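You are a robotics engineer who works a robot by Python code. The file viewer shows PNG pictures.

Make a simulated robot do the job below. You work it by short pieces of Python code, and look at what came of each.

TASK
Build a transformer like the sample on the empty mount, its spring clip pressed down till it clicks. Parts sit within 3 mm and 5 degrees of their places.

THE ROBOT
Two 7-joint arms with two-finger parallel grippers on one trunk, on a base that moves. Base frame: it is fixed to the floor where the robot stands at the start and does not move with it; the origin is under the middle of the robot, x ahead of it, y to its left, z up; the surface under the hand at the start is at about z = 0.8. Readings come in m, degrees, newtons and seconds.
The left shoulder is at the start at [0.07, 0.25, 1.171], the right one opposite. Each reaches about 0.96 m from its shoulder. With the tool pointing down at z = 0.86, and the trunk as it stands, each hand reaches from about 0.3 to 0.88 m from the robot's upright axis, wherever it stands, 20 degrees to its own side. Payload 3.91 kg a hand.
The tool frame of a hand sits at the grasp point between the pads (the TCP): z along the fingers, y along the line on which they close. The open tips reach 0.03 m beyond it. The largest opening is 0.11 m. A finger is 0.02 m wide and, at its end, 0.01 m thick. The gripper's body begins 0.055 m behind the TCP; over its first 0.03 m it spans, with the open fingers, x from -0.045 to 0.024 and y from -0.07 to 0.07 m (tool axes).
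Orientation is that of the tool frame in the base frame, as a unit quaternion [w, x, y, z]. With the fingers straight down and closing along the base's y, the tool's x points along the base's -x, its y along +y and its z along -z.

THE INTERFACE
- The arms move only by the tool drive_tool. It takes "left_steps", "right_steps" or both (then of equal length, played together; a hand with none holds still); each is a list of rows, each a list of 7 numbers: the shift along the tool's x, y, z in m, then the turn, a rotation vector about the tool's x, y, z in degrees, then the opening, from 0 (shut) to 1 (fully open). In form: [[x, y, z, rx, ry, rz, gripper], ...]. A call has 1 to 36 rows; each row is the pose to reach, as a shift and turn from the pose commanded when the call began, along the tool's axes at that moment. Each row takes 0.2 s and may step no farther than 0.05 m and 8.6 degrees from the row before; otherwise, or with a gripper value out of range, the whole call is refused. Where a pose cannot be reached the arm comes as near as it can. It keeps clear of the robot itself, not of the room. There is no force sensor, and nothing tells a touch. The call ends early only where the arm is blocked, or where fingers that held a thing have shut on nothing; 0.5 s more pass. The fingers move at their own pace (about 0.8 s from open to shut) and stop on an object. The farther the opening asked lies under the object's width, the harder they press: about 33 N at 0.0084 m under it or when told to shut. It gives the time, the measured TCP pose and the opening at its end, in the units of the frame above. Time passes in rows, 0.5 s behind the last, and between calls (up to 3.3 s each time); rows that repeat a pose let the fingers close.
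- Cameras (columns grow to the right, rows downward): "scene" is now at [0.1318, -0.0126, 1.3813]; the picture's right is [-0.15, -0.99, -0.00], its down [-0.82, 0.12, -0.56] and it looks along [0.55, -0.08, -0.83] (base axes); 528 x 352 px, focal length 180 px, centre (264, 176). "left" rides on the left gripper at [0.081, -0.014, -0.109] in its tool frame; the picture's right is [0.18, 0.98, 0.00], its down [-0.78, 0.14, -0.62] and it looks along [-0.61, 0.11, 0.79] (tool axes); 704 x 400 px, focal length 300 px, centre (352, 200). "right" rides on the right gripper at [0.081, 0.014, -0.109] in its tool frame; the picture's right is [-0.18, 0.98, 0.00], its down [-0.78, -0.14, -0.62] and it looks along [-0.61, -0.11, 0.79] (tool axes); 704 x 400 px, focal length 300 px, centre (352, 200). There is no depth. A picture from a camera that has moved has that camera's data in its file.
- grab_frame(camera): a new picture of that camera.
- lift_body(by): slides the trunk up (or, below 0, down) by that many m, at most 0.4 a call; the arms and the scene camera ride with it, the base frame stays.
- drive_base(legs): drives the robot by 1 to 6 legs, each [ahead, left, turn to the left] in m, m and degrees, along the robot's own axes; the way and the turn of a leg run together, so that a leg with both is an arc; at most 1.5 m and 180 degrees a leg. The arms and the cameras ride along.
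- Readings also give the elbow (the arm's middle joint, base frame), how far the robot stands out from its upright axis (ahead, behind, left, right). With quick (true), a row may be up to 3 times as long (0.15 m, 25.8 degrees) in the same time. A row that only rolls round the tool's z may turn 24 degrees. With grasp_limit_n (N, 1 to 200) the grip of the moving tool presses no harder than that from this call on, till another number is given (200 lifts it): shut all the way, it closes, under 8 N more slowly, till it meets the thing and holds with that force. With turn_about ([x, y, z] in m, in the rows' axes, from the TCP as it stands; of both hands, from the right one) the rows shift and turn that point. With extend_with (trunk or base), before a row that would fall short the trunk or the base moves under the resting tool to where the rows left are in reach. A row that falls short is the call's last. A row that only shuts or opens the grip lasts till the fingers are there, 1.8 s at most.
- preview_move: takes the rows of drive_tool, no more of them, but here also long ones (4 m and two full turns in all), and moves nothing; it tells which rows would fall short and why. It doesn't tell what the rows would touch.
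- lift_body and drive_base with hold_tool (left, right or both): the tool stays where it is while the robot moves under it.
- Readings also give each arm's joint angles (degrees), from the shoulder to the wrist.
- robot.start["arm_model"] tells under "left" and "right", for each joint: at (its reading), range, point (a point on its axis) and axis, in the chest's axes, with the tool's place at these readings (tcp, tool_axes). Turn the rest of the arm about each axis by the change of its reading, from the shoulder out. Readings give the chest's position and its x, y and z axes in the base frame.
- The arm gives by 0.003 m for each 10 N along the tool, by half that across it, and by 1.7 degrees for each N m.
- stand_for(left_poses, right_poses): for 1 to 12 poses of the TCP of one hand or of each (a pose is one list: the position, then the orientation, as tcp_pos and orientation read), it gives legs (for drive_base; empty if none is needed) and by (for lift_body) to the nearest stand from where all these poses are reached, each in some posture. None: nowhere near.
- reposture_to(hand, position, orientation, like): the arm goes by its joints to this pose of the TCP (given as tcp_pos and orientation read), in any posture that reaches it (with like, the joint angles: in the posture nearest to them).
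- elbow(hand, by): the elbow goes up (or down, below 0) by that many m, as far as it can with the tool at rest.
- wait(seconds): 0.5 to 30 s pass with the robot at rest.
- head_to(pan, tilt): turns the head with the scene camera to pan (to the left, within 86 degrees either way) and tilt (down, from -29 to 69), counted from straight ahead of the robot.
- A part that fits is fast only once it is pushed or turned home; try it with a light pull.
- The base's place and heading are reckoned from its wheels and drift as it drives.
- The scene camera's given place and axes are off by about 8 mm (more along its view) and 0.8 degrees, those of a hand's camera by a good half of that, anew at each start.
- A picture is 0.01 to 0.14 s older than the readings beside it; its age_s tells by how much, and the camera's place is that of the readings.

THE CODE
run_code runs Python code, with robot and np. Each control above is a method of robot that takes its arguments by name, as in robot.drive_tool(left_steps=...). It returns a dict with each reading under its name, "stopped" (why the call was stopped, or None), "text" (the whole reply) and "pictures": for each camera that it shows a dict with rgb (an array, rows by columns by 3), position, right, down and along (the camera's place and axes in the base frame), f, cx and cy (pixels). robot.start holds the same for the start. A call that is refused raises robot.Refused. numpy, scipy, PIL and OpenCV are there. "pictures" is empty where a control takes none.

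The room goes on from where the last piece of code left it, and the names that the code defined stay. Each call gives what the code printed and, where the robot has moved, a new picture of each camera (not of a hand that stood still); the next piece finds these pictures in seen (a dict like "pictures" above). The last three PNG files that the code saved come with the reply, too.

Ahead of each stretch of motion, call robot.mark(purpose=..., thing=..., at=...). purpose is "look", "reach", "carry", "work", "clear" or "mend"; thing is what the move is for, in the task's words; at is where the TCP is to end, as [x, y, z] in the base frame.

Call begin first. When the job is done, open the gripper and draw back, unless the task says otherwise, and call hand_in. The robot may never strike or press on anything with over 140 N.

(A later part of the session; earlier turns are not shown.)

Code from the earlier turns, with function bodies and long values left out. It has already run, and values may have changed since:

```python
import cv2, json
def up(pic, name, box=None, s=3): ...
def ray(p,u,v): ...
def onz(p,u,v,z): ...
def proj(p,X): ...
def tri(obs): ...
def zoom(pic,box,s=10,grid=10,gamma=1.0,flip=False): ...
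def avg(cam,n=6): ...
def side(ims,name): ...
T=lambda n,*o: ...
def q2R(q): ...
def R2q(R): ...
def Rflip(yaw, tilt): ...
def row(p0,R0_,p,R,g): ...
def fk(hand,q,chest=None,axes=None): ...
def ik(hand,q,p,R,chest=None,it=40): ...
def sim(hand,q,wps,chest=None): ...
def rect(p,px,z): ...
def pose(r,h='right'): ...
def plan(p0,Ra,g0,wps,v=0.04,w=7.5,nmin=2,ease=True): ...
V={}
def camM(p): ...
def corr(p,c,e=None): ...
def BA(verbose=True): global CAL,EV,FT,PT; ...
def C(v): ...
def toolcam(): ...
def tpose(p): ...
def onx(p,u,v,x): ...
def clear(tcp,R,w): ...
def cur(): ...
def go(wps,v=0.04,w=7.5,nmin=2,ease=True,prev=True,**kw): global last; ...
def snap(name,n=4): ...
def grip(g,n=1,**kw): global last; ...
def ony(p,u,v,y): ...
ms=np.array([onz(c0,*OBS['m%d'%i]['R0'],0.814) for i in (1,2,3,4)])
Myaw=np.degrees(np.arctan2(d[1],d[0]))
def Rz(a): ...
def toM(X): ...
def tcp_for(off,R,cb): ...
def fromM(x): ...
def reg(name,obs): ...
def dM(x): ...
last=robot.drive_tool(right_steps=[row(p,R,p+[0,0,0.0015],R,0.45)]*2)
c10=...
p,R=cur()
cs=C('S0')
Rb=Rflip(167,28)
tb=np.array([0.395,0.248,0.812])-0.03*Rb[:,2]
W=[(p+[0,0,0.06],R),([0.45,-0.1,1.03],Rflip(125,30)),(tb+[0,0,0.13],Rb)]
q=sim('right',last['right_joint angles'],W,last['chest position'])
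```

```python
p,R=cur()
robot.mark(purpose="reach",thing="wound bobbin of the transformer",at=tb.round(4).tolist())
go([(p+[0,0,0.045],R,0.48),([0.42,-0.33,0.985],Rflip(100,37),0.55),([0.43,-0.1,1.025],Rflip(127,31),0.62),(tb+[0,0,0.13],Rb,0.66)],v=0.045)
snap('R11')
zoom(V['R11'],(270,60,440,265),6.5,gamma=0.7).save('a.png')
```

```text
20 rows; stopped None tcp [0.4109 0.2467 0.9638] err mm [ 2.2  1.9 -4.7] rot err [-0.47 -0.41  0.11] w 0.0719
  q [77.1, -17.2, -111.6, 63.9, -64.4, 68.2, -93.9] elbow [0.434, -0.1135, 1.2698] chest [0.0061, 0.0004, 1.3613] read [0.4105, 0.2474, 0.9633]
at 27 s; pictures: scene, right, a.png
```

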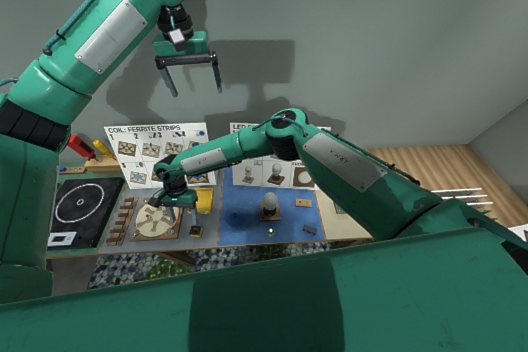

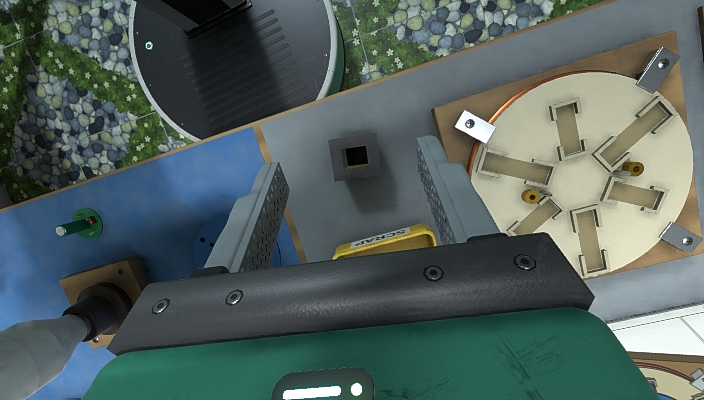

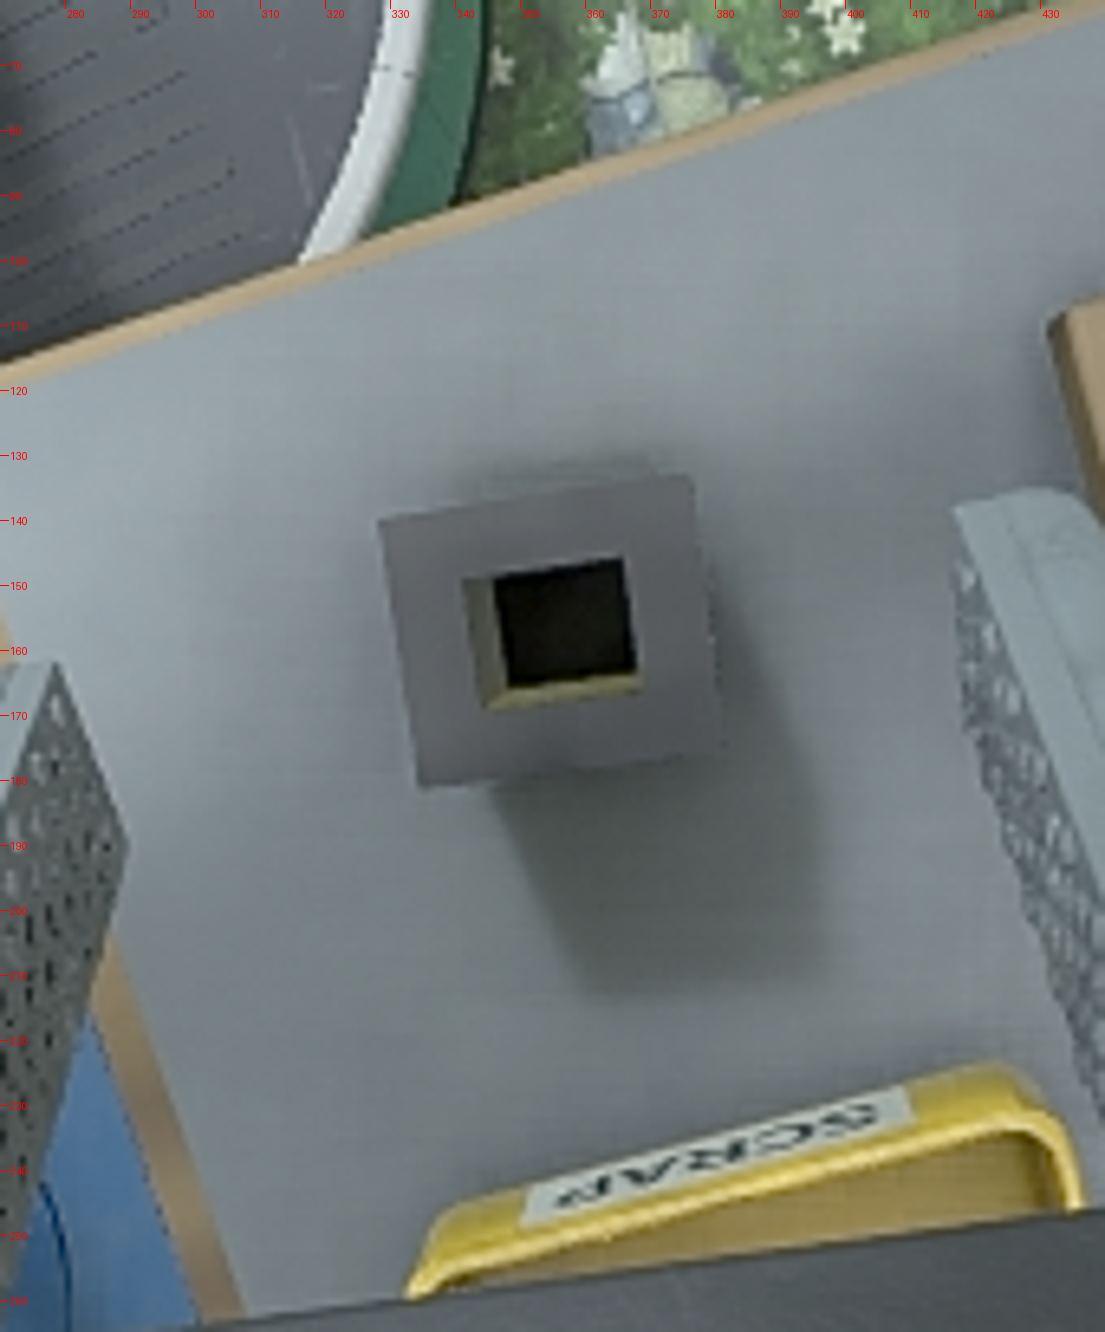

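```python
c=C('R11')
rect(c,[(328,140),(376.7,133),(382,175),(334.2,181.3)],0.831)
rect(c,[(341.2,149),(366,145.4),(368.7,166),(344,169.3)],0.831)
last=robot.lift_body(by=-0.07);print(last['stopped'],last['chest position'],cur()[0])
snap('R12')
zoom(V['R12'],(290,100,420,230),9,gamma=0.8).save('a.png')
```

```text
centre [0.3967 0.2443 0.831 ] len [0.0428 0.0365 0.043  0.0367] ang [  75.4  -14.2 -104.3  165.5]
centre [0.3966 0.2443 0.831 ] len [0.022  0.018  0.0221 0.0179] ang [  75.7  -14.4 -104.5  165.2]
None [0.007, 0.0014, 1.2922] [0.41   0.2473 0.8935]
at 29 s; pictures: scene, right, left, a.png
```

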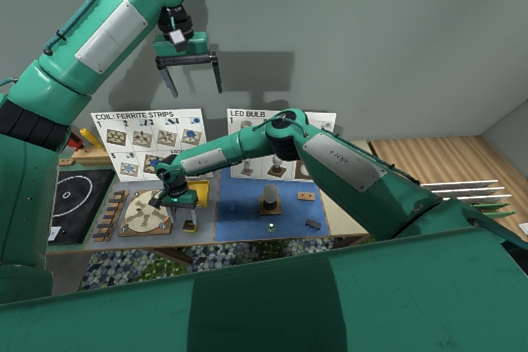

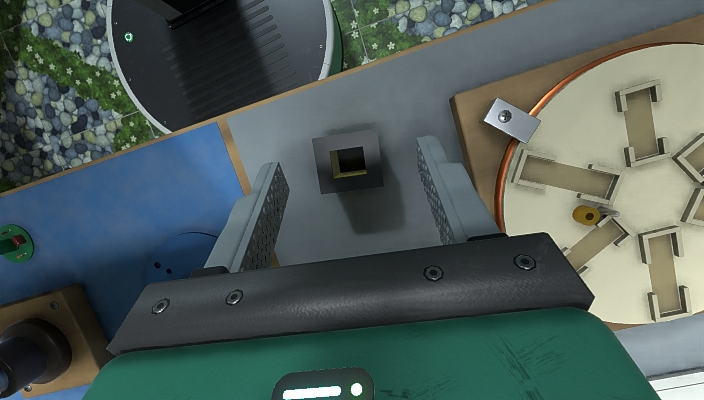

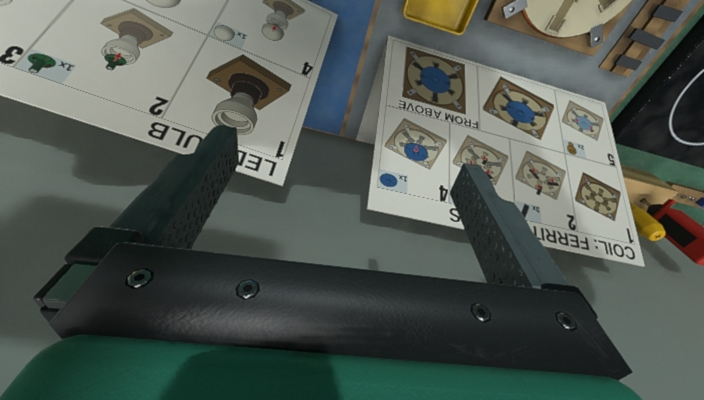

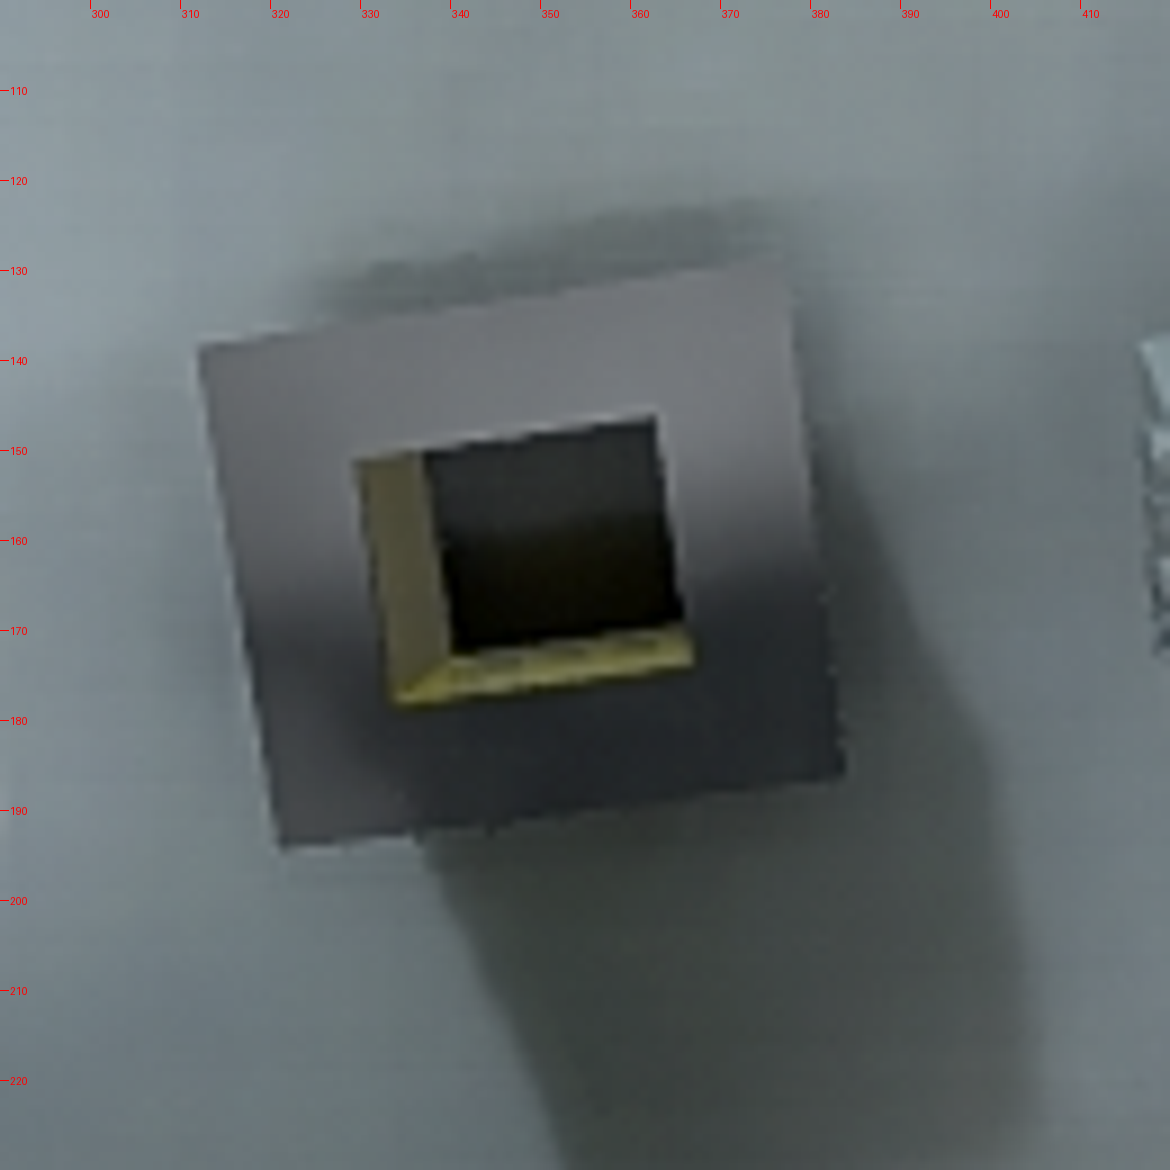

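```python
c=C('R12')
for z in (0.828,0.831,0.834):
    rect(C('R11'),[(328,140),(376.7,133),(382,175),(334.2,181.3)],z)
    rect(c,[(311.8,138.3),(377,128.8),(384,186),(320.8,194.5)],z)
    rect(c,[(329.3,151),(362.9,146),(367,173.8),(333.6,178.3)],z)
print(onz(c,340.3,172.8,0.8),onz(c,333.6,178.3,0.831))
Rb=Rflip(165.6,28);tb=np.array([0.3967,0.2443,0.812])-0.029*Rb[:,2]
p,R=cur();print(robot.preview_move(right_steps=[row(p,R,tb,Rb,0.6)])['text'])
```

```text
centre [0.3968 0.244  0.828 ] len [0.0433 0.0369 0.0435 0.0371] ang [  75.4  -14.2 -104.3  165.5]
centre [0.396  0.2457 0.828 ] len [0.0429 0.0373 0.043  0.0377] ang [  75.4  -14.5 -104.   165.5]
centre [0.396  0.2457 0.828 ] len [0.0223 0.0183 0.0225 0.0182] ang [  75.9  -13.6 -104.3  165.9]
centre [0.3967 0.2443 0.831 ] len [0.0428 0.0365 0.043  0.0367] ang [  75.4  -14.2 -104.3  165.5]
centre [0.3959 0.246  0.831 ] len [0.0423 0.0367 0.0423 0.0371] ang [  75.4  -14.5 -104.   165.5]
centre [0.3959 0.246  0.831 ] len [0.022  0.018  0.0222 0.0179] ang [  75.9  -13.6 -104.3  165.9]
centre [0.3967 0.2446 0.834 ] len [0.0423 0.0361 0.0425 0.0363] ang [  75.4  -14.2 -104.3  165.5]
centre [0.3959 0.2464 0.834 ] len [0.0416 0.0361 0.0417 0.0366] ang [  75.4  -14.5 -104.   165.5]
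centre [0.3959 0.2464 0.834 ] len [0.0217 0.0177 0.0218 0.0177] ang [  75.9  -13.6 -104.3  165.9]
[0.4017 0.2339 0.8   ] [0.4019 0.2331 0.831 ]
every row is in reach
at 29 s; pictures: scene
```

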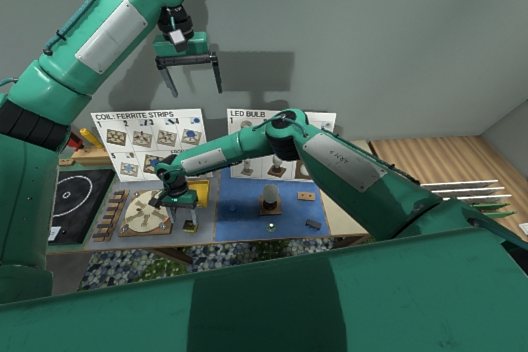

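```python
Rb=Rflip(165.6,28);h=np.array([np.cos(np.radians(165.6)),np.sin(np.radians(165.6)),0])
tb=np.array([0.396,0.2458,0.8105])+0.006*h-0.0293*Rb[:,2]
robot.mark(purpose="reach",thing="wound bobbin of the transformer",at=tb.round(4).tolist())
go([(tb+[0,0,0.03],Rb,0.6),(tb,Rb,0.52)],v=0.018)
snap('R13')
rect(C('R13'),[(311.8,138.3),(377,128.8),(384,186),(320.8,194.5)],0.831) if False else None
if last['stopped'] is None and np.linalg.norm(cur()[0]-tb)<0.0035:
    grip(0.0)
    snap('R14')
    side([zoom(V['R13'],(280,105,420,245),6,gamma=0.7),zoom(V['R14'],(280,105,420,245),6,gamma=0.7)],'a.png')
```

```text
4 rows; stopped None tcp [0.4031 0.2433 0.837 ] err mm [-0.4 -0.6  0.7] rot err [-0.23  0.16 -0.19] w 0.0577
  q [71.0, -17.8, -114.3, 59.3, -66.4, 65.3, -95.9] elbow [0.422, -0.1096, 1.1621] chest [0.0071, 0.0015, 1.2922] read [0.4032, 0.2432, 0.837]
grip None 0.0416 [0.4047 0.2426 0.8366]
at 31 s; pictures: scene, right, a.png
```

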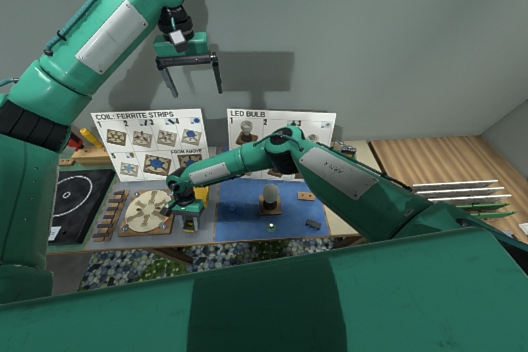

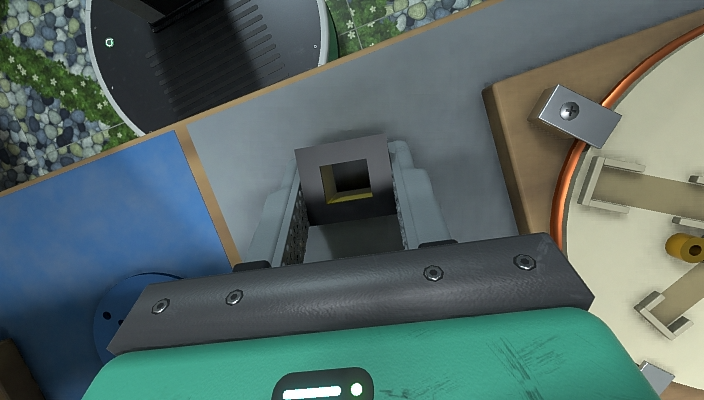

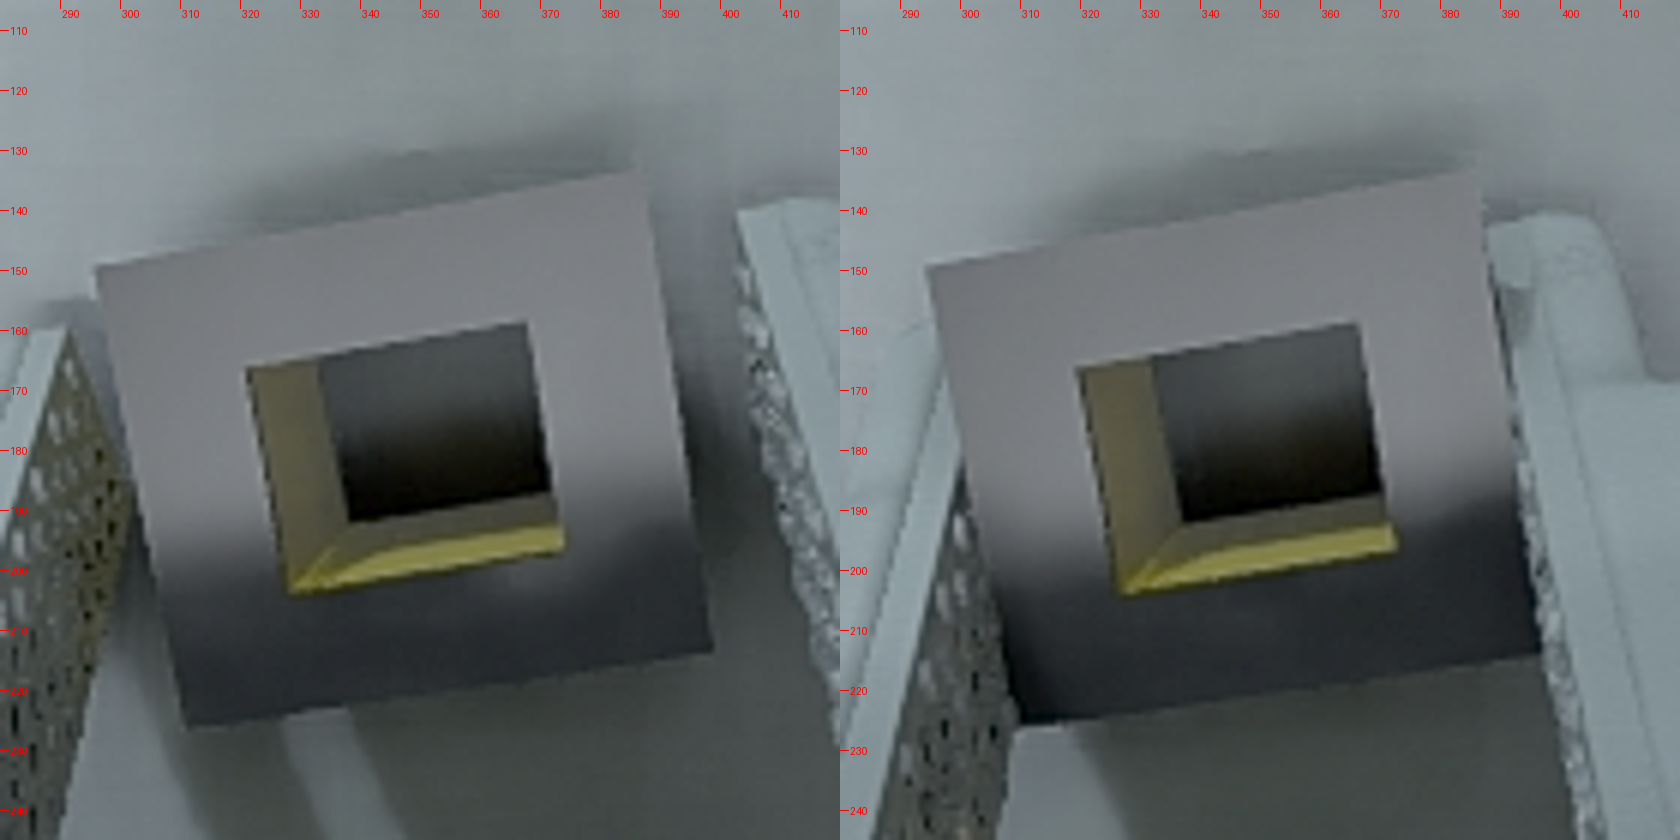

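```python
p14,R14=tpose(V['R14']);c=C('R14')
for z in (0.829,0.831,0.833):
    cc=rect(c,[(294.2,149.3),(386,132.5),(397,213.8),(309.5,226)],z);print(R14.T@(cc.mean(0)-p14))
    rect(c,[(319,166.2),(366.4,158.3),(372.8,196.6),(326.3,204.5)],z)
print(onz(c,337,192.2,0.8),onz(c,326.3,204.5,0.831))
tilt14=np.degrees(np.arccos(-R14[2,2]));print(tilt14,R14[:,1])
cc=rect(c,[(294.2,149.3),(386,132.5),(397,213.8),(309.5,226)],0.831)
bb=R14.T@(cc.mean(0)-[0,0,0.031]-p14);print(bb)
Rm=Rflip(Myaw,tilt14)
tP=tcp_for([0.5,0.5,8.5],Rm,bb)
robot.mark(purpose="carry",thing="wound bobbin of the transformer",at=tP.round(4).tolist())
go([(p14+[0,0,0.04],R14,0),([0.41,0.15,0.97],Rflip(155,28),0),([0.42,-0.08,1.035],Rflip(127,28),0),(tP+[0,0.10,0.135],Rflip(95,28),0),(tP+[0,0.005,0.06],Rm,0),(tP+[0,0,0.028],Rm,0)],v=0.043)
snap('R15')
zoom(V['R15'],(270,70,430,260),7,gamma=0.7).save('a.png')
```

```text
centre [0.3971 0.2437 0.829 ] len [0.0435 0.0382 0.043  0.0377] ang [  76.   -15.1 -104.7  165.7]
[ 0.0031 -0.0008  0.0103]
centre [0.3972 0.2436 0.829 ] len [0.0227 0.0183 0.0227 0.0187] ang [  75.5  -14.  -103.5  165.8]
centre [0.397 0.244 0.831] len [0.0429 0.0377 0.0424 0.0371] ang [  76.   -15.1 -104.7  165.7]
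[ 0.0042 -0.0006  0.0087]
centre [0.3971 0.2439 0.831 ] len [0.0223 0.018  0.0224 0.0184] ang [  75.5  -14.  -103.5  165.8]
centre [0.3969 0.2443 0.833 ] len [0.0423 0.0371 0.0417 0.0366] ang [  76.   -15.1 -104.7  165.7]
[ 0.0053 -0.0003  0.007 ]
centre [0.397  0.2442 0.833 ] len [0.022  0.0177 0.0221 0.0181] ang [  75.5  -14.  -103.5  165.8]
[0.4026 0.2322 0.8   ] [0.4033 0.2308 0.831 ]
28.144408727506846 [ 0.2513  0.9679 -0.0005]
centre [0.397 0.244 0.831] len [0.0429 0.0377 0.0424 0.0371] ang [  76.   -15.1 -104.7  165.7]
[-0.0104 -0.0006  0.036 ]
21 rows; stopped None tcp [ 0.4211 -0.435   0.8876] err mm [0.6 0.8 1.1] rot err [-0.03 -0.05  0.07] w 0.0416
  q [87.2, 82.8, -124.6, 106.4, -67.9, 43.6, -80.5] elbow [0.1392, -0.6466, 1.2755] chest [0.0051, -0.0029, 1.2922] read [0.4207, -0.4344, 0.8898]
at 36 s; pictures: scene, right, a.png
```

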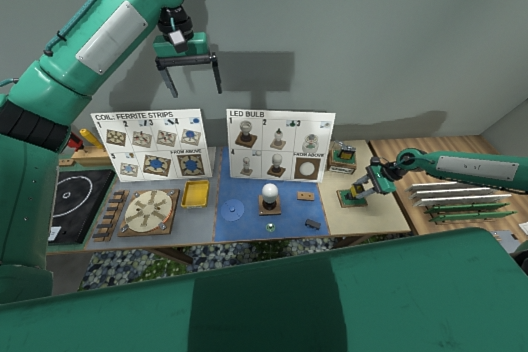

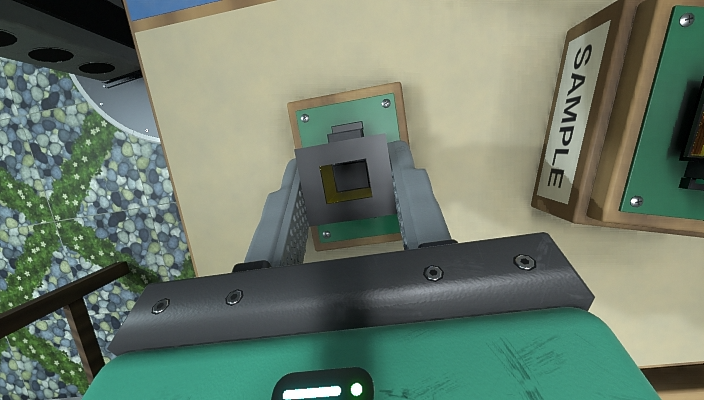

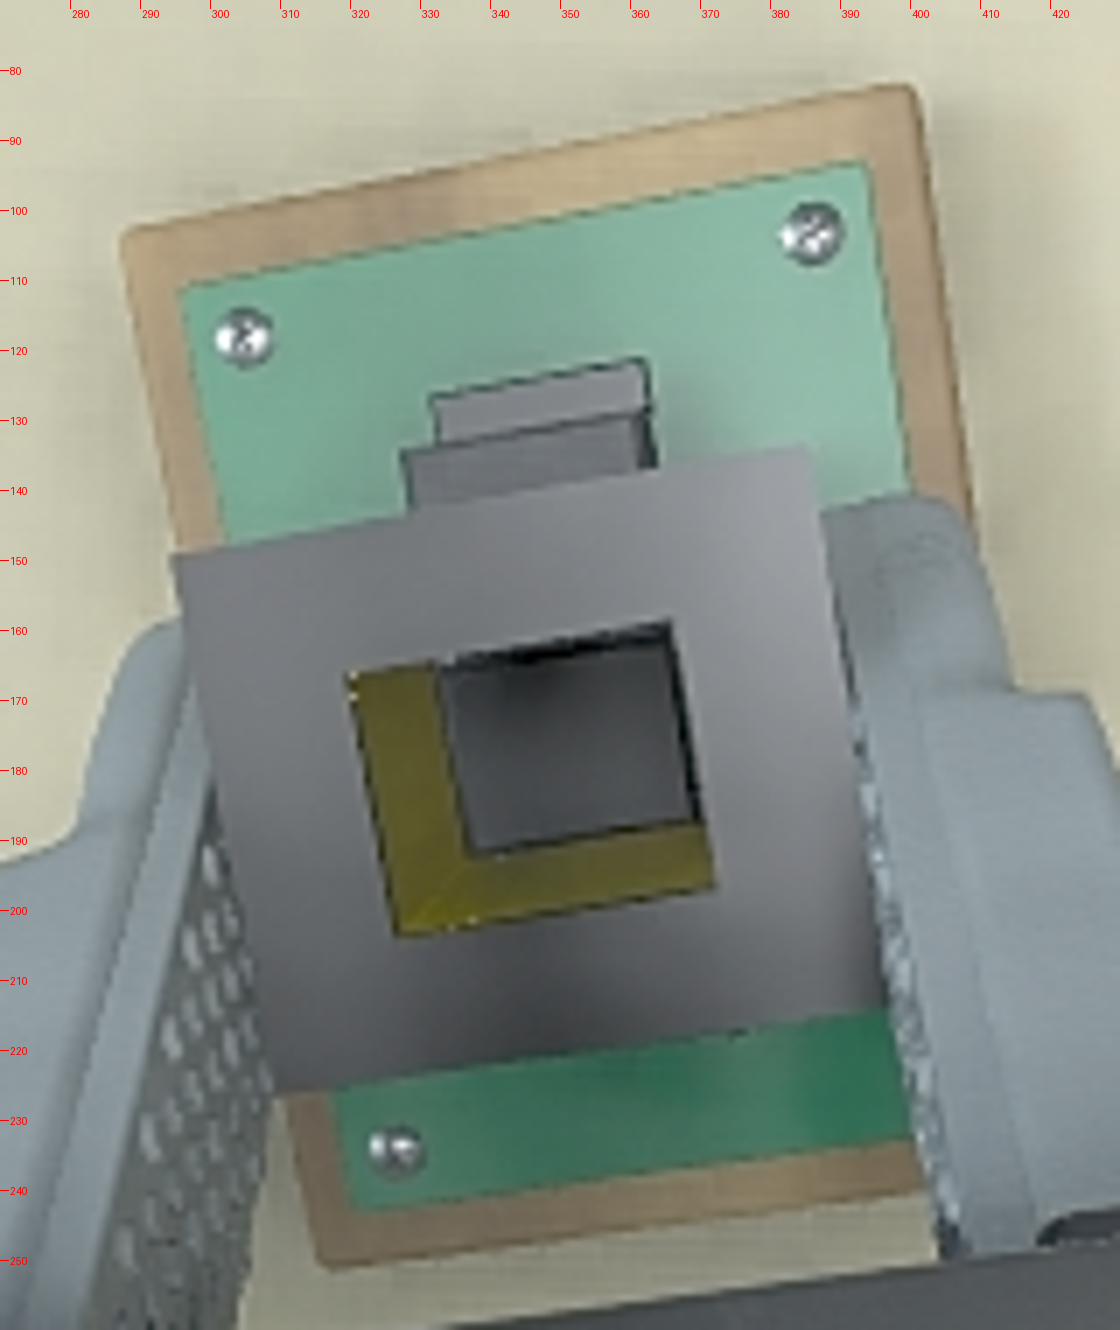

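```python
c=reg('R15',[(PT['m2'],(304.9,118)),(PT['m3'],(386,103.2)),(PT['g2'],(295.4,111.2)),(PT['g3'],(393.8,92.5)),(ms[0],(326.5,234.5))])
p15,R15=tpose(V['R15'])
print('core',[toM(onz(c,*uv,0.8374)).round(1)[:2].tolist() for uv in [(327,134.5),(360.5,128.5),(332.5,166.8),(365,162)]])
print(toM(tri([(c,327,134.5),(c10,319.8,101.2)])[0]),toM(c['position']),toM(c10['position']))
for dz in (0,0.002):
    z=0.831+dz+c['position'][2]-C('R14')['position'][2]
    a=toM([onz(c,*uv,z) for uv in [(294.2,149.3),(385.3,133),(397,213.8),(309.5,226)]]);print(a.round(1).tolist(),a.mean(0))
    a=toM([onz(c,*uv,z) for uv in [(319,166.2),(366,158.3),(372.4,196.6),(326.1,204.2)]]);print(a.round(1).tolist(),a.mean(0))
    print('bottom',toM([onz(c,*uv,z-0.031) for uv in [(337,193),(370.5,187.6),(332.3,164.5)]]).round(1).tolist())
print(np.degrees(np.arccos(-R15[2,2])),R15[:,1])
```

```text
reg [ 1.29  0.13  2.15 -0.01 -0.42  0.01] [-0.1 -0.1 -0.  -0.  -0.1 -0.4  0.2 -0.1  0.1  0.6]
core [[27.0, 11.0], [27.1, -9.7], [7.2, 11.1], [6.9, -9.3]]
[26.8531 10.5592 26.9316] [ 15.2803 -18.0462 209.4171] [-40.3171 -15.4667 172.1389]
[[20.0, 20.0, 70.8], [20.3, -22.5, 70.8], [-17.2, -22.5, 70.8], [-17.1, 19.8, 70.8]] [ 1.5117 -1.2881 70.7503]
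[[10.5, 10.0, 70.8], [10.6, -12.2, 70.8], [-7.4, -12.4, 70.8], [-7.7, 9.9, 70.8]] [ 1.4946 -1.1899 70.7503]
bottom [[-7.3, 8.7, 39.8], [-7.2, -10.8, 39.8], [9.2, 8.5, 39.8]]
[[20.0, 19.5, 72.8], [20.2, -22.4, 72.8], [-16.7, -22.5, 72.8], [-16.6, 19.3, 72.8]] [ 1.7103 -1.5298 72.7503]
[[10.6, 9.5, 72.8], [10.7, -12.3, 72.8], [-7.1, -12.5, 72.8], [-7.4, 9.5, 72.8]] [ 1.6935 -1.4331 72.7503]
bottom [[-7.1, 8.4, 41.8], [-6.9, -10.9, 41.8], [9.2, 8.2, 41.8]]
28.11842135064393 [ 0.9961 -0.0879  0.001 ]
at 36 s; pictures: none, as the robot has not moved
```

```python
d=PT['ss1']-PT['ss2'];Syaw=np.degrees(np.arctan2(d[1],d[0]));print(Syaw,np.linalg.norm(d))
Sc=(PT['ss1']+PT['ss2'])/2+Rz(Syaw)@[0,-0.0279,0];Sc[2]-=0.0005
def toS(X): return ((np.array(X)-Sc)@Rz(Syaw))*1000
def onplane(p,u,v,X0,n):
    o,d=ray(p,u,v);return o+d*((X0-o)@n)/(d@n)
c0=C('R0');nS=Rz(Syaw)[:,1]
print('back screws',toS(onz(c0,319,230.8,0.8633)),toS(onz(c0,258,224,0.8633)))
for n,uv in dict(botR=(310.3,209.5),botL=(266.5,205.8),jointR=(306,222.7),jointL=(265.5,218.3),topR=(307,238.3),topL=(259,232.6),clipR=(307.5,241.5),clipL=(256.7,235.8)).items(): print(n,toS(onplane(c0,*uv,Sc+0.0105*nS,nS)).round(1))
for n,uv in dict(b0=(274,203.2),b1=(305,206.3),t0=(267.5,223.2),t1=(300.8,227)).items(): print(n,toS(onplane(c0,*uv,Sc+0.021*nS,nS)).round(1))
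for n,uv in dict(k0=(273,246.3),k1=(287,247.8),kb=(274.5,240.5)).items(): print(n,toS(onplane(c0,*uv,Sc+0.007*nS,nS)).round(1))
for n,uv in dict(k0=(273,253.6),k1=(287,255)).items(): print(n,toS(onplane(c0,*uv,Sc-0.007*nS,nS)).round(1))
zoom(V['R1'],(245,190,325,270),15,grid=5,gamma=0.55).save('a.png')
side([zoom(V['R15'],(315,112,375,172),13,grid=5,gamma=0.7),zoom(V['R10'],(315,85,375,145),13,grid=5,gamma=0.7)],'b.png')
```

```text
69.77067112250465 0.08367308968454022
back screws [ 41.8035 -26.9257   0.6872] [-41.7502 -27.8657   0.6872]
botR [26.7 10.5  1.7]
botL [-29.1  10.5   5.4]
jointR [24.2 10.5 27.9]
jointL [-25.1  10.5  28.9]
topR [28.5 10.5 54.4]
topL [-26.9  10.5  54.2]
clipR [29.6 10.5 59.4]
clipL [-28.2  10.5  59.7]
b0 [-18.6  21.   10.9]
b1 [19.9 21.   9.2]
t0 [-18.5  21.   48. ]
t1 [19.7 21.  47.7]
k0 [-7.8  7.  69.5]
k1 [ 7.8  7.  69.4]
kb [-8.   7.  60.5]
k0 [-8. -7. 68.]
k1 [ 8.1 -7.  67.8]
at 36 s; pictures: a.png, b.png
```

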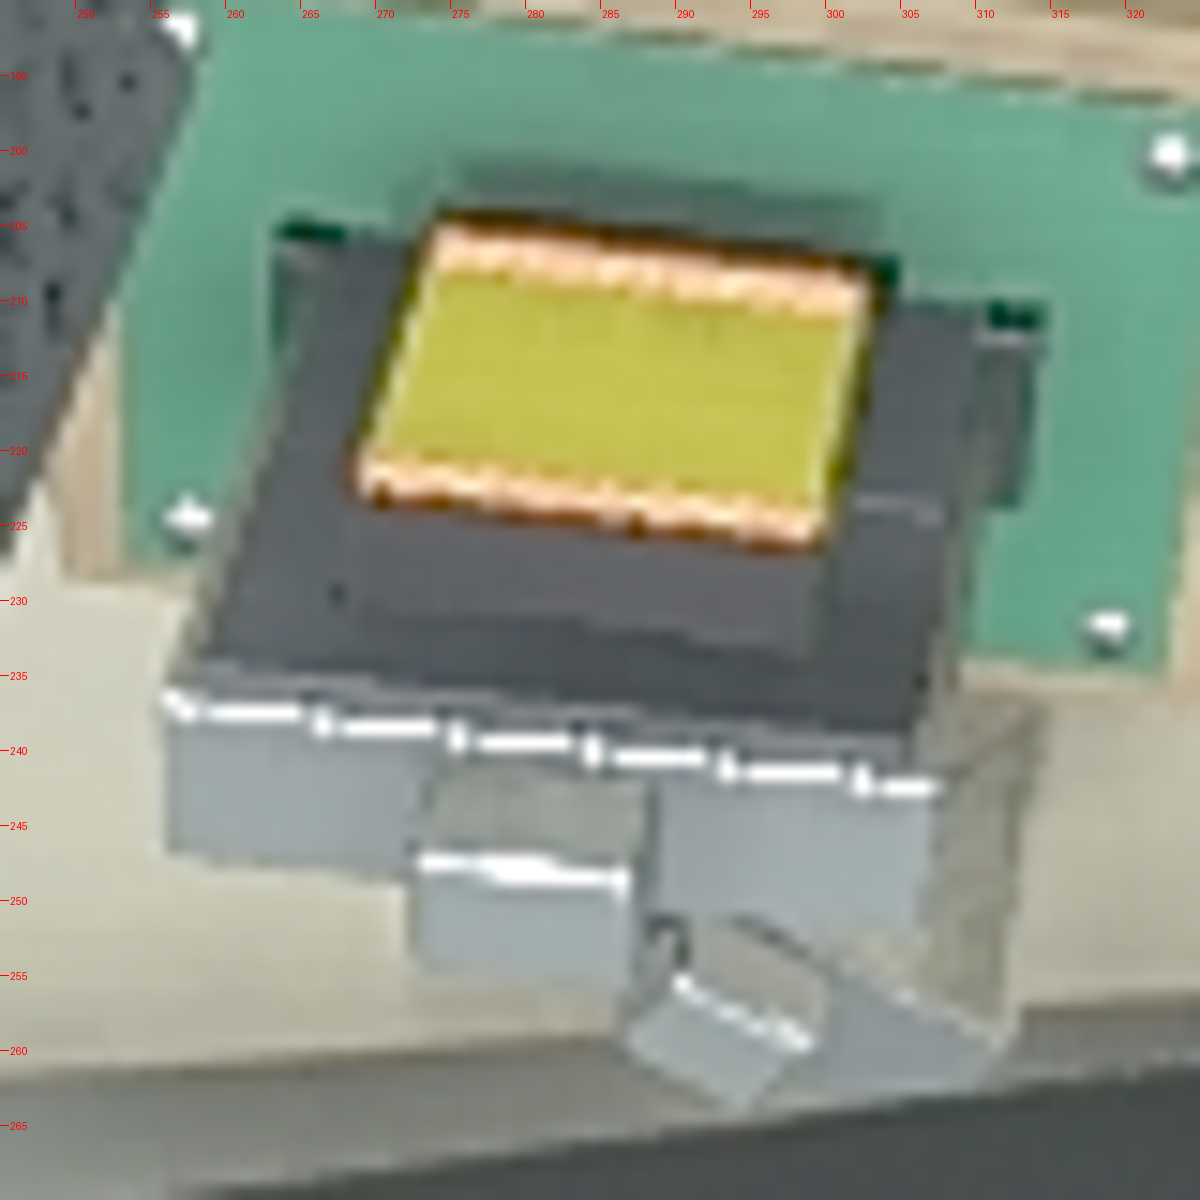

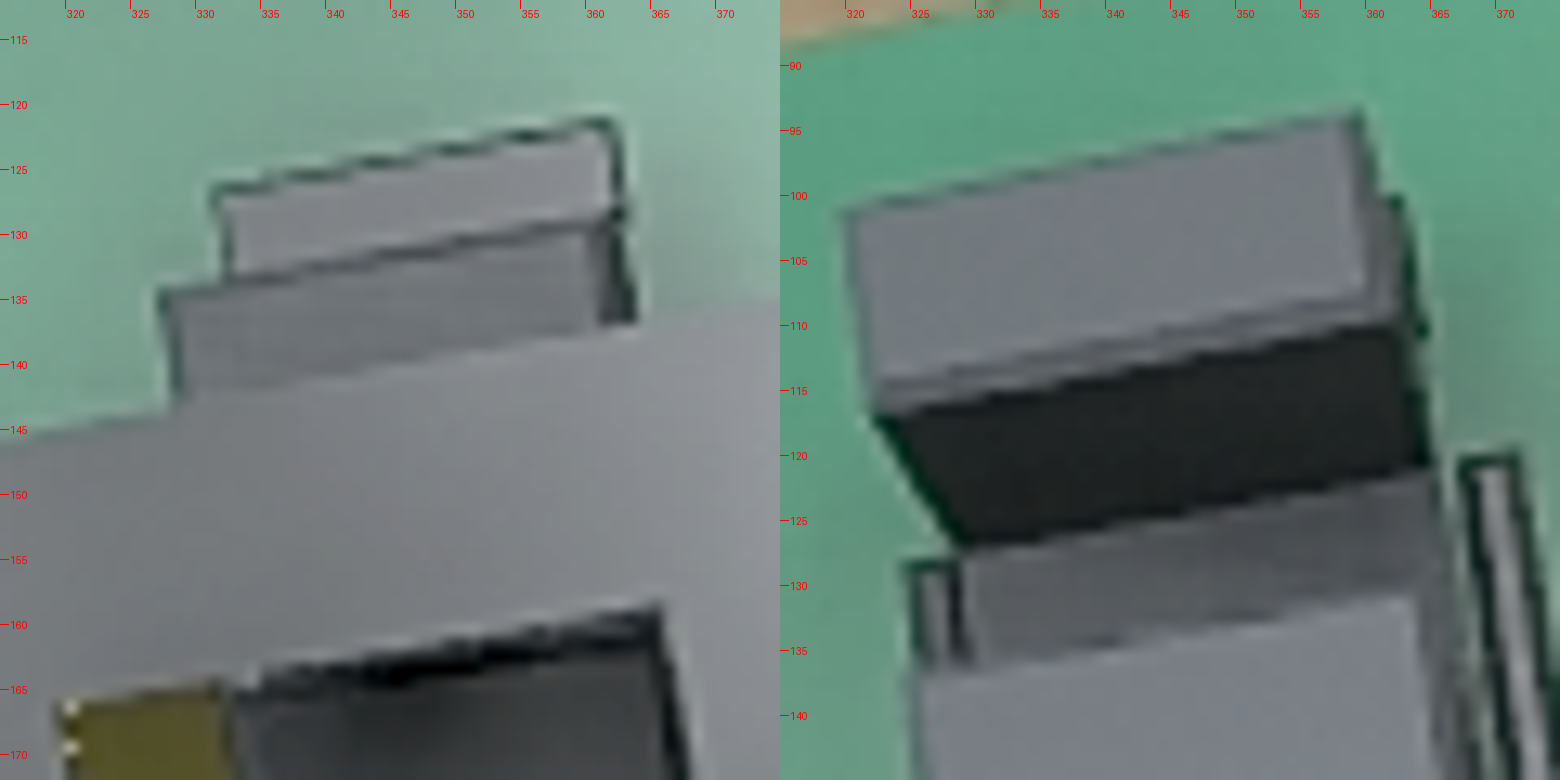

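```python
p,R=cur()
go([(p+dM([-1.5,2.0,-5.5]),R,0)],v=0.004,nmin=2,ease=False)
snap('R16')
zoom(V['R16'],(270,70,430,260),7,gamma=0.7).save('a.png')
def track(a,b,pts,guess=None,win=15):
    A=cv2.cvtColor(V[a]['rgb'],cv2.COLOR_RGB2GRAY);B=cv2.cvtColor(V[b]['rgb'],cv2.COLOR_RGB2GRAY)
    p0=np.float32(pts)-0.5;g=p0.copy() if guess is None else np.float32(guess)-0.5
    p1,_,_=cv2.calcOpticalFlowPyrLK(A,B,p0,g,winSize=(win,win),maxLevel=1,flags=cv2.OPTFLOW_USE_INITIAL_FLOW)
    return p1+0.5
XS=[PT['m2'],PT['m3'],PT['g2'],PT['g3'],ms[0]]
u15=[(304.9,118),(386,103.2),(295.4,111.2),(393.8,92.5),(326.5,234.5)]
u16=track('R15','R16',u15,proj(C('R16'),XS));print(u16)
c=reg('R16',list(zip(XS,u16)))
def bobstate(c):
    z=0.8334+c['position'][2]-C('R14')['position'][2]
    a=toM([onz(c,*uv,z) for uv in [(319,166.2),(366,158.3),(372.4,196.6),(326.1,204.2)]]);print('top',a.mean(0))
    print('bottom',toM([onz(c,*uv,z-0.037) for uv in [(337,193),(370.5,187.6),(332.3,164.5)]]).round(1).tolist())
bobstate(c)
```

```text
2 rows; stopped None tcp [ 0.4188 -0.4363  0.8826] err mm [-0.2  0.   0.4] rot err [ 0.18 -0.07 -0.02] w 0.0416
  q [86.2, 82.5, -124.8, 105.9, -67.4, 42.6, -81.5] elbow [0.1383, -0.645, 1.2766] chest [0.0051, -0.0029, 1.2922] read [0.4187, -0.4376, 0.882]
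[[305.5512 114.5389]
 [390.0109  99.1686]
 [295.8417 107.9238]
 [397.9133  88.1028]
 [327.8477 235.532 ]]
reg [ 1.07  0.26  0.65  0.08 -0.4   0.03] [ 0.1  0.1 -0.3  0.1  0.  -0.6  0.1 -0.   0.2  0.4]
top [ 0.3983  0.9641 66.662 ]
bottom [[-9.0, 11.6, 29.7], [-8.9, -8.3, 29.7], [7.8, 11.5, 29.7]]
at 37 s; pictures: scene, right, a.png
```

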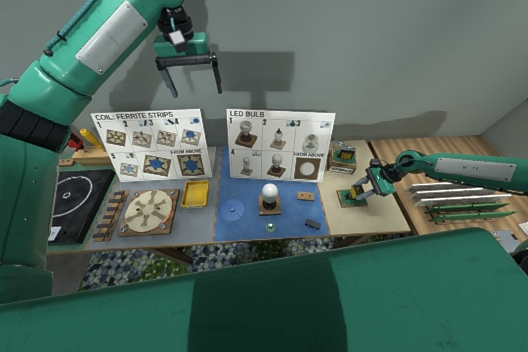

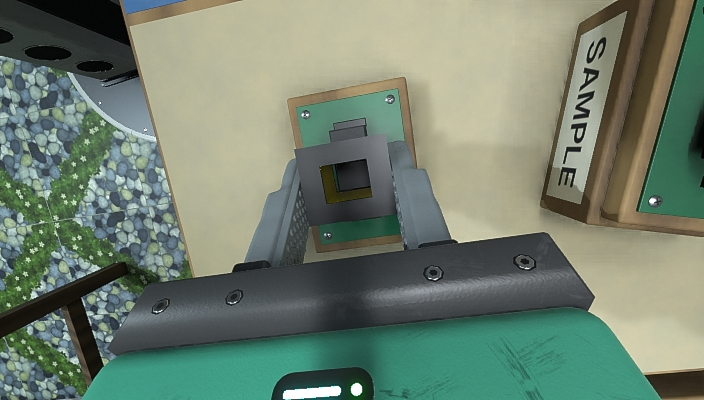

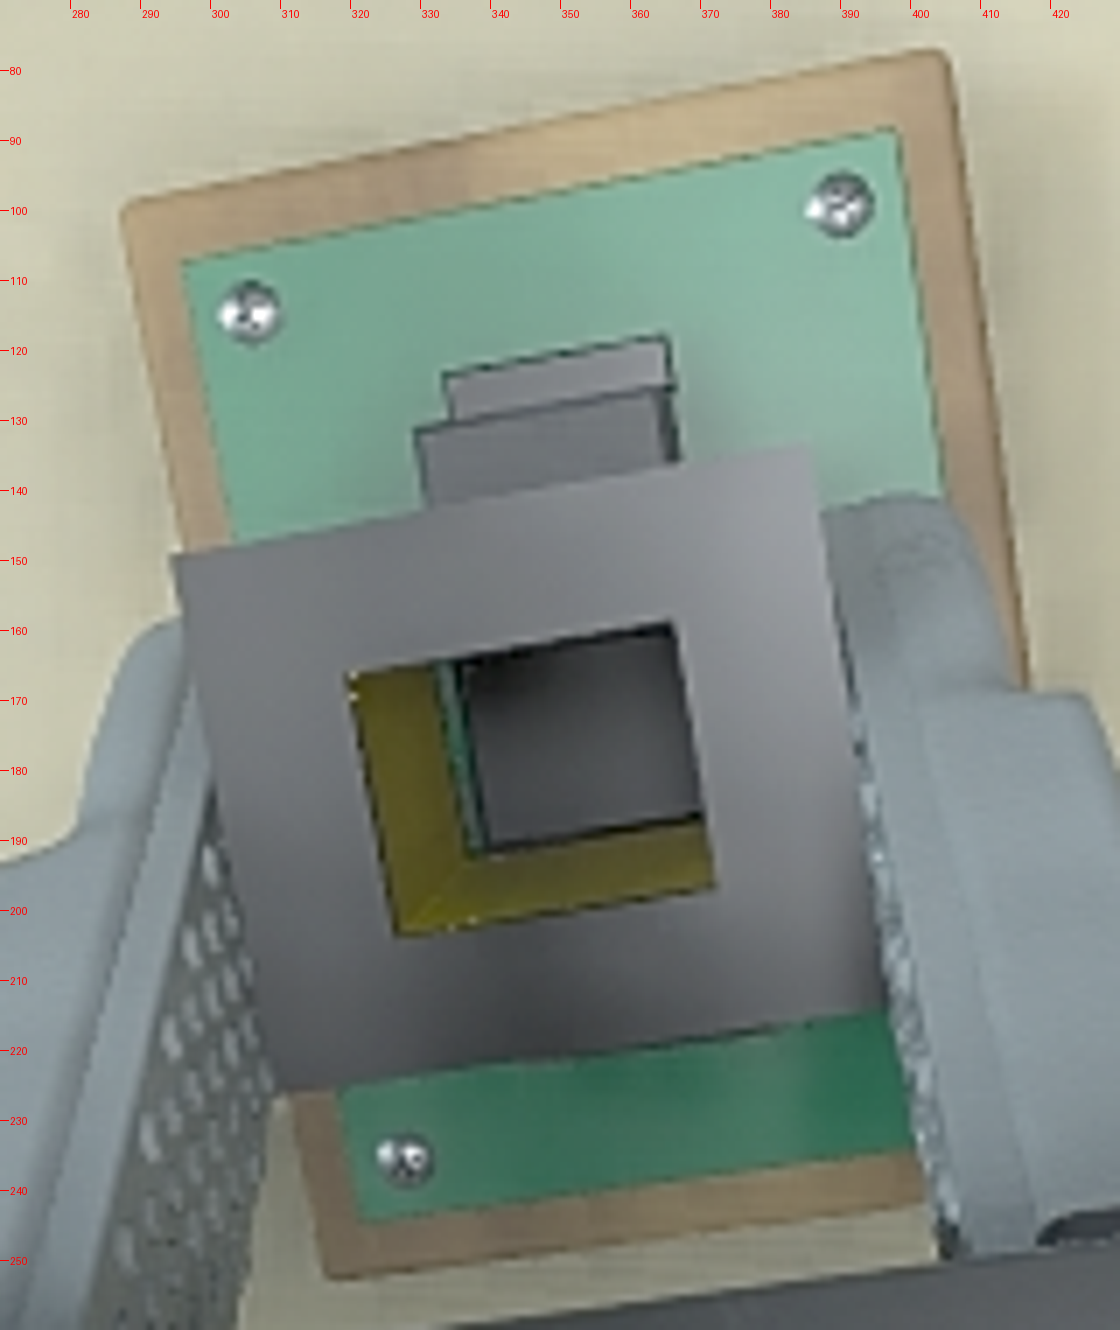

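```python
p,R=cur()
go([(p+dM([-0.5,-0.3,-2.5]),R,0),(p+dM([-0.5,-0.3,-21.5]),R,0)],v=0.004,nmin=5,ease=True)
snap('R17')
zoom(V['R17'],(270,60,430,260),7,gamma=0.7).save('a.png')
u17=track('R16','R17',u16,proj(C('R17'),XS));print(u17)
c=reg('R17',list(zip(XS,u17)));bobstate(c)
```

```text
6 rows; stopped None tcp [ 0.4179 -0.4365  0.8609] err mm [-1.1  0.3 -0.2] rot err [-0.05  0.11  0.03] w 0.0416
  q [83.3, 80.5, -125.1, 103.7, -65.6, 39.8, -83.9] elbow [0.1476, -0.643, 1.2709] chest [0.005, -0.0025, 1.2923] read [0.4187, -0.4375, 0.8623]
[[297.3077 110.3368]
 [391.4371  92.9683]
 [286.9862 103.5956]
 [400.555   81.2974]
 [322.4102 244.2376]]
reg [ 1.97  0.34  1.83  0.12 -0.61  0.34] [ 0.3  0.3 -0.3  0.5 -0.2 -1.  -0.1 -0.4  0.4  0.7]
top [ 0.2564  0.8931 46.1292]
bottom [[-9.2, 11.6, 9.1], [-9.0, -8.3, 9.1], [7.6, 11.5, 9.1]]
at 38 s; pictures: scene, right, a.png
```

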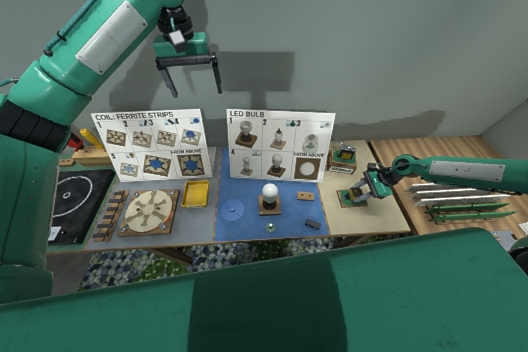

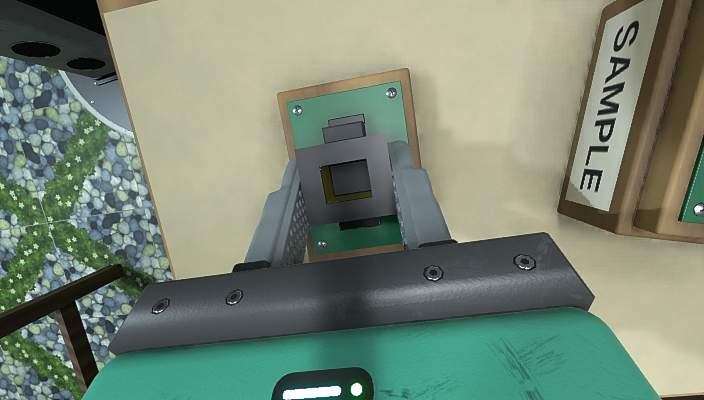

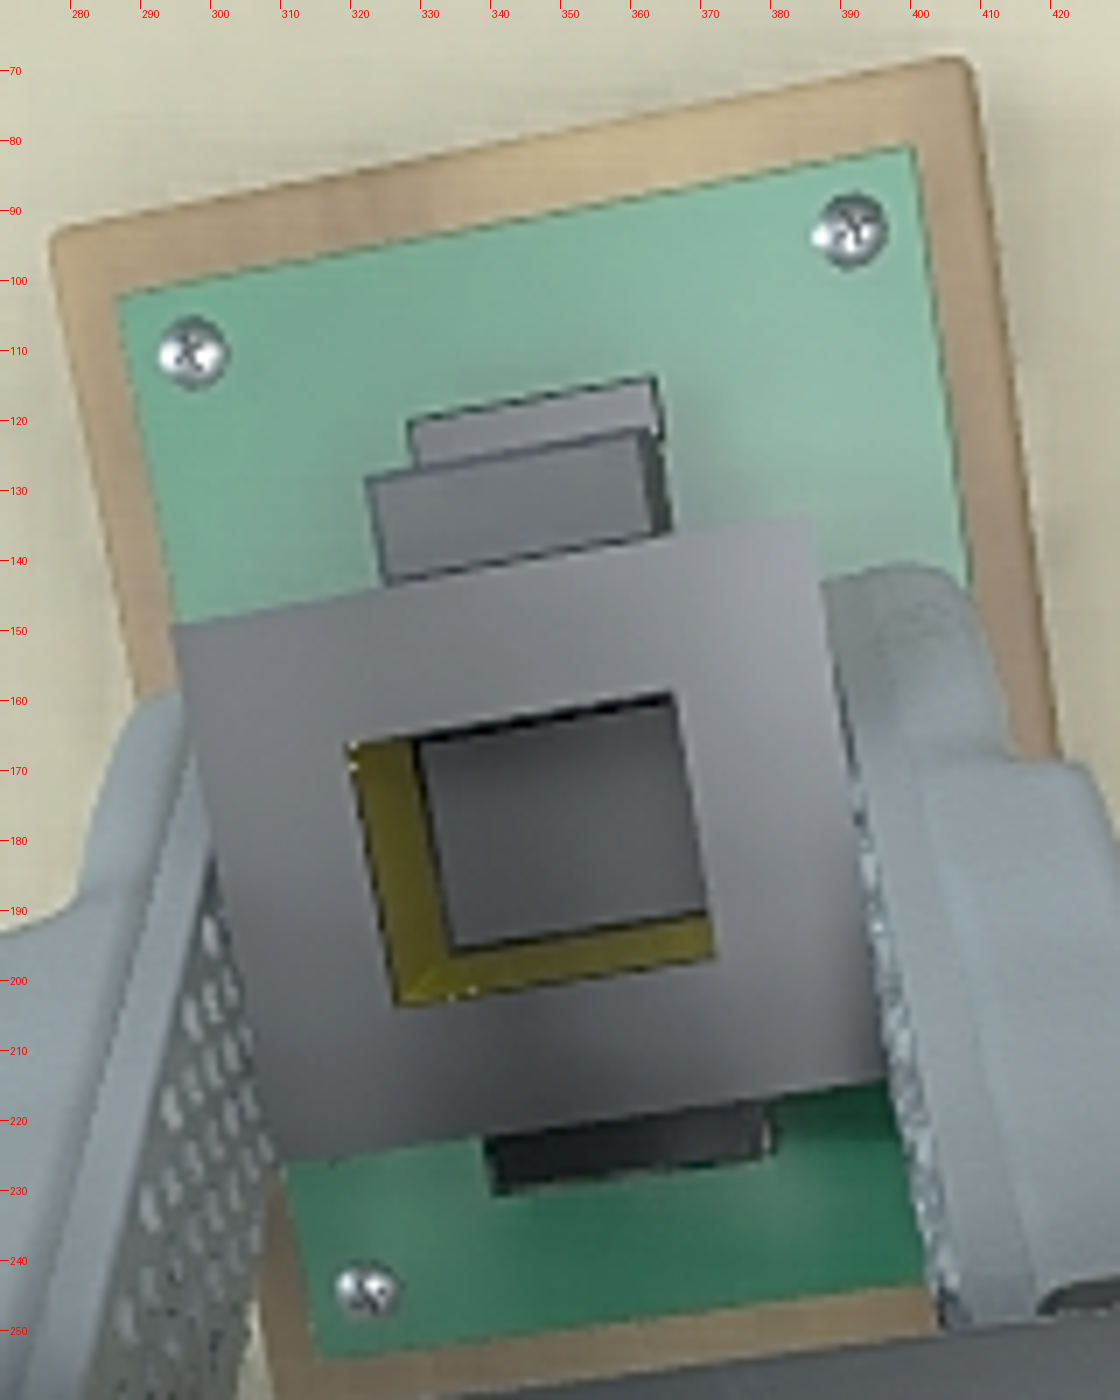

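```python
cc=rect(C('S0'),[(314.3,205.8),(330.5,211.3),(329,216.7),(312.5,211)],0.827);E2=cc.mean(0)
p,R=cur()
robot.mark(purpose="clear",thing="wound bobbin of the transformer",at=(p+[0,0,0.05]).round(4).tolist())
grip(0.58)
snap('R18')
Re=Rflip(150,0);te=np.array([E2[0],E2[1],0.812+0.0293])
robot.mark(purpose="reach",thing="upper core half of the transformer",at=te.round(4).tolist())
go([(p+[0,0,0.045],R,0.6),([0.385,-0.35,0.935],Rflip(112,14),0.65),(te+[0,0,0.055],Re,0.7)],v=0.035)
snap('R19')
zoom(V['R18'],(270,60,430,260),5,gamma=0.7).save('a.png')
zoom(V['R19'],(270,40,440,200),8,gamma=0.6).save('b.png')
```

```text
centre [ 0.3309 -0.2261  0.827 ] len [0.0536 0.0203 0.0537 0.0204] ang [-119.9  146.6   60.1  -33.8]
grip None 0.0636 [ 0.418  -0.4375  0.8589]
11 rows; stopped None tcp [ 0.3298 -0.2255  0.8956] err mm [-1.1  0.6 -0.7] rot err [-0.18 -0.22 -0.22] w 0.0766
  q [83.2, 52.6, -125.9, 136.0, -125.4, 66.2, -57.3] elbow [0.3243, -0.5565, 1.2505] chest [0.0047, -0.0009, 1.2896] read [0.3299, -0.2259, 0.8961]
at 42 s; pictures: scene, right, a.png, b.png
```

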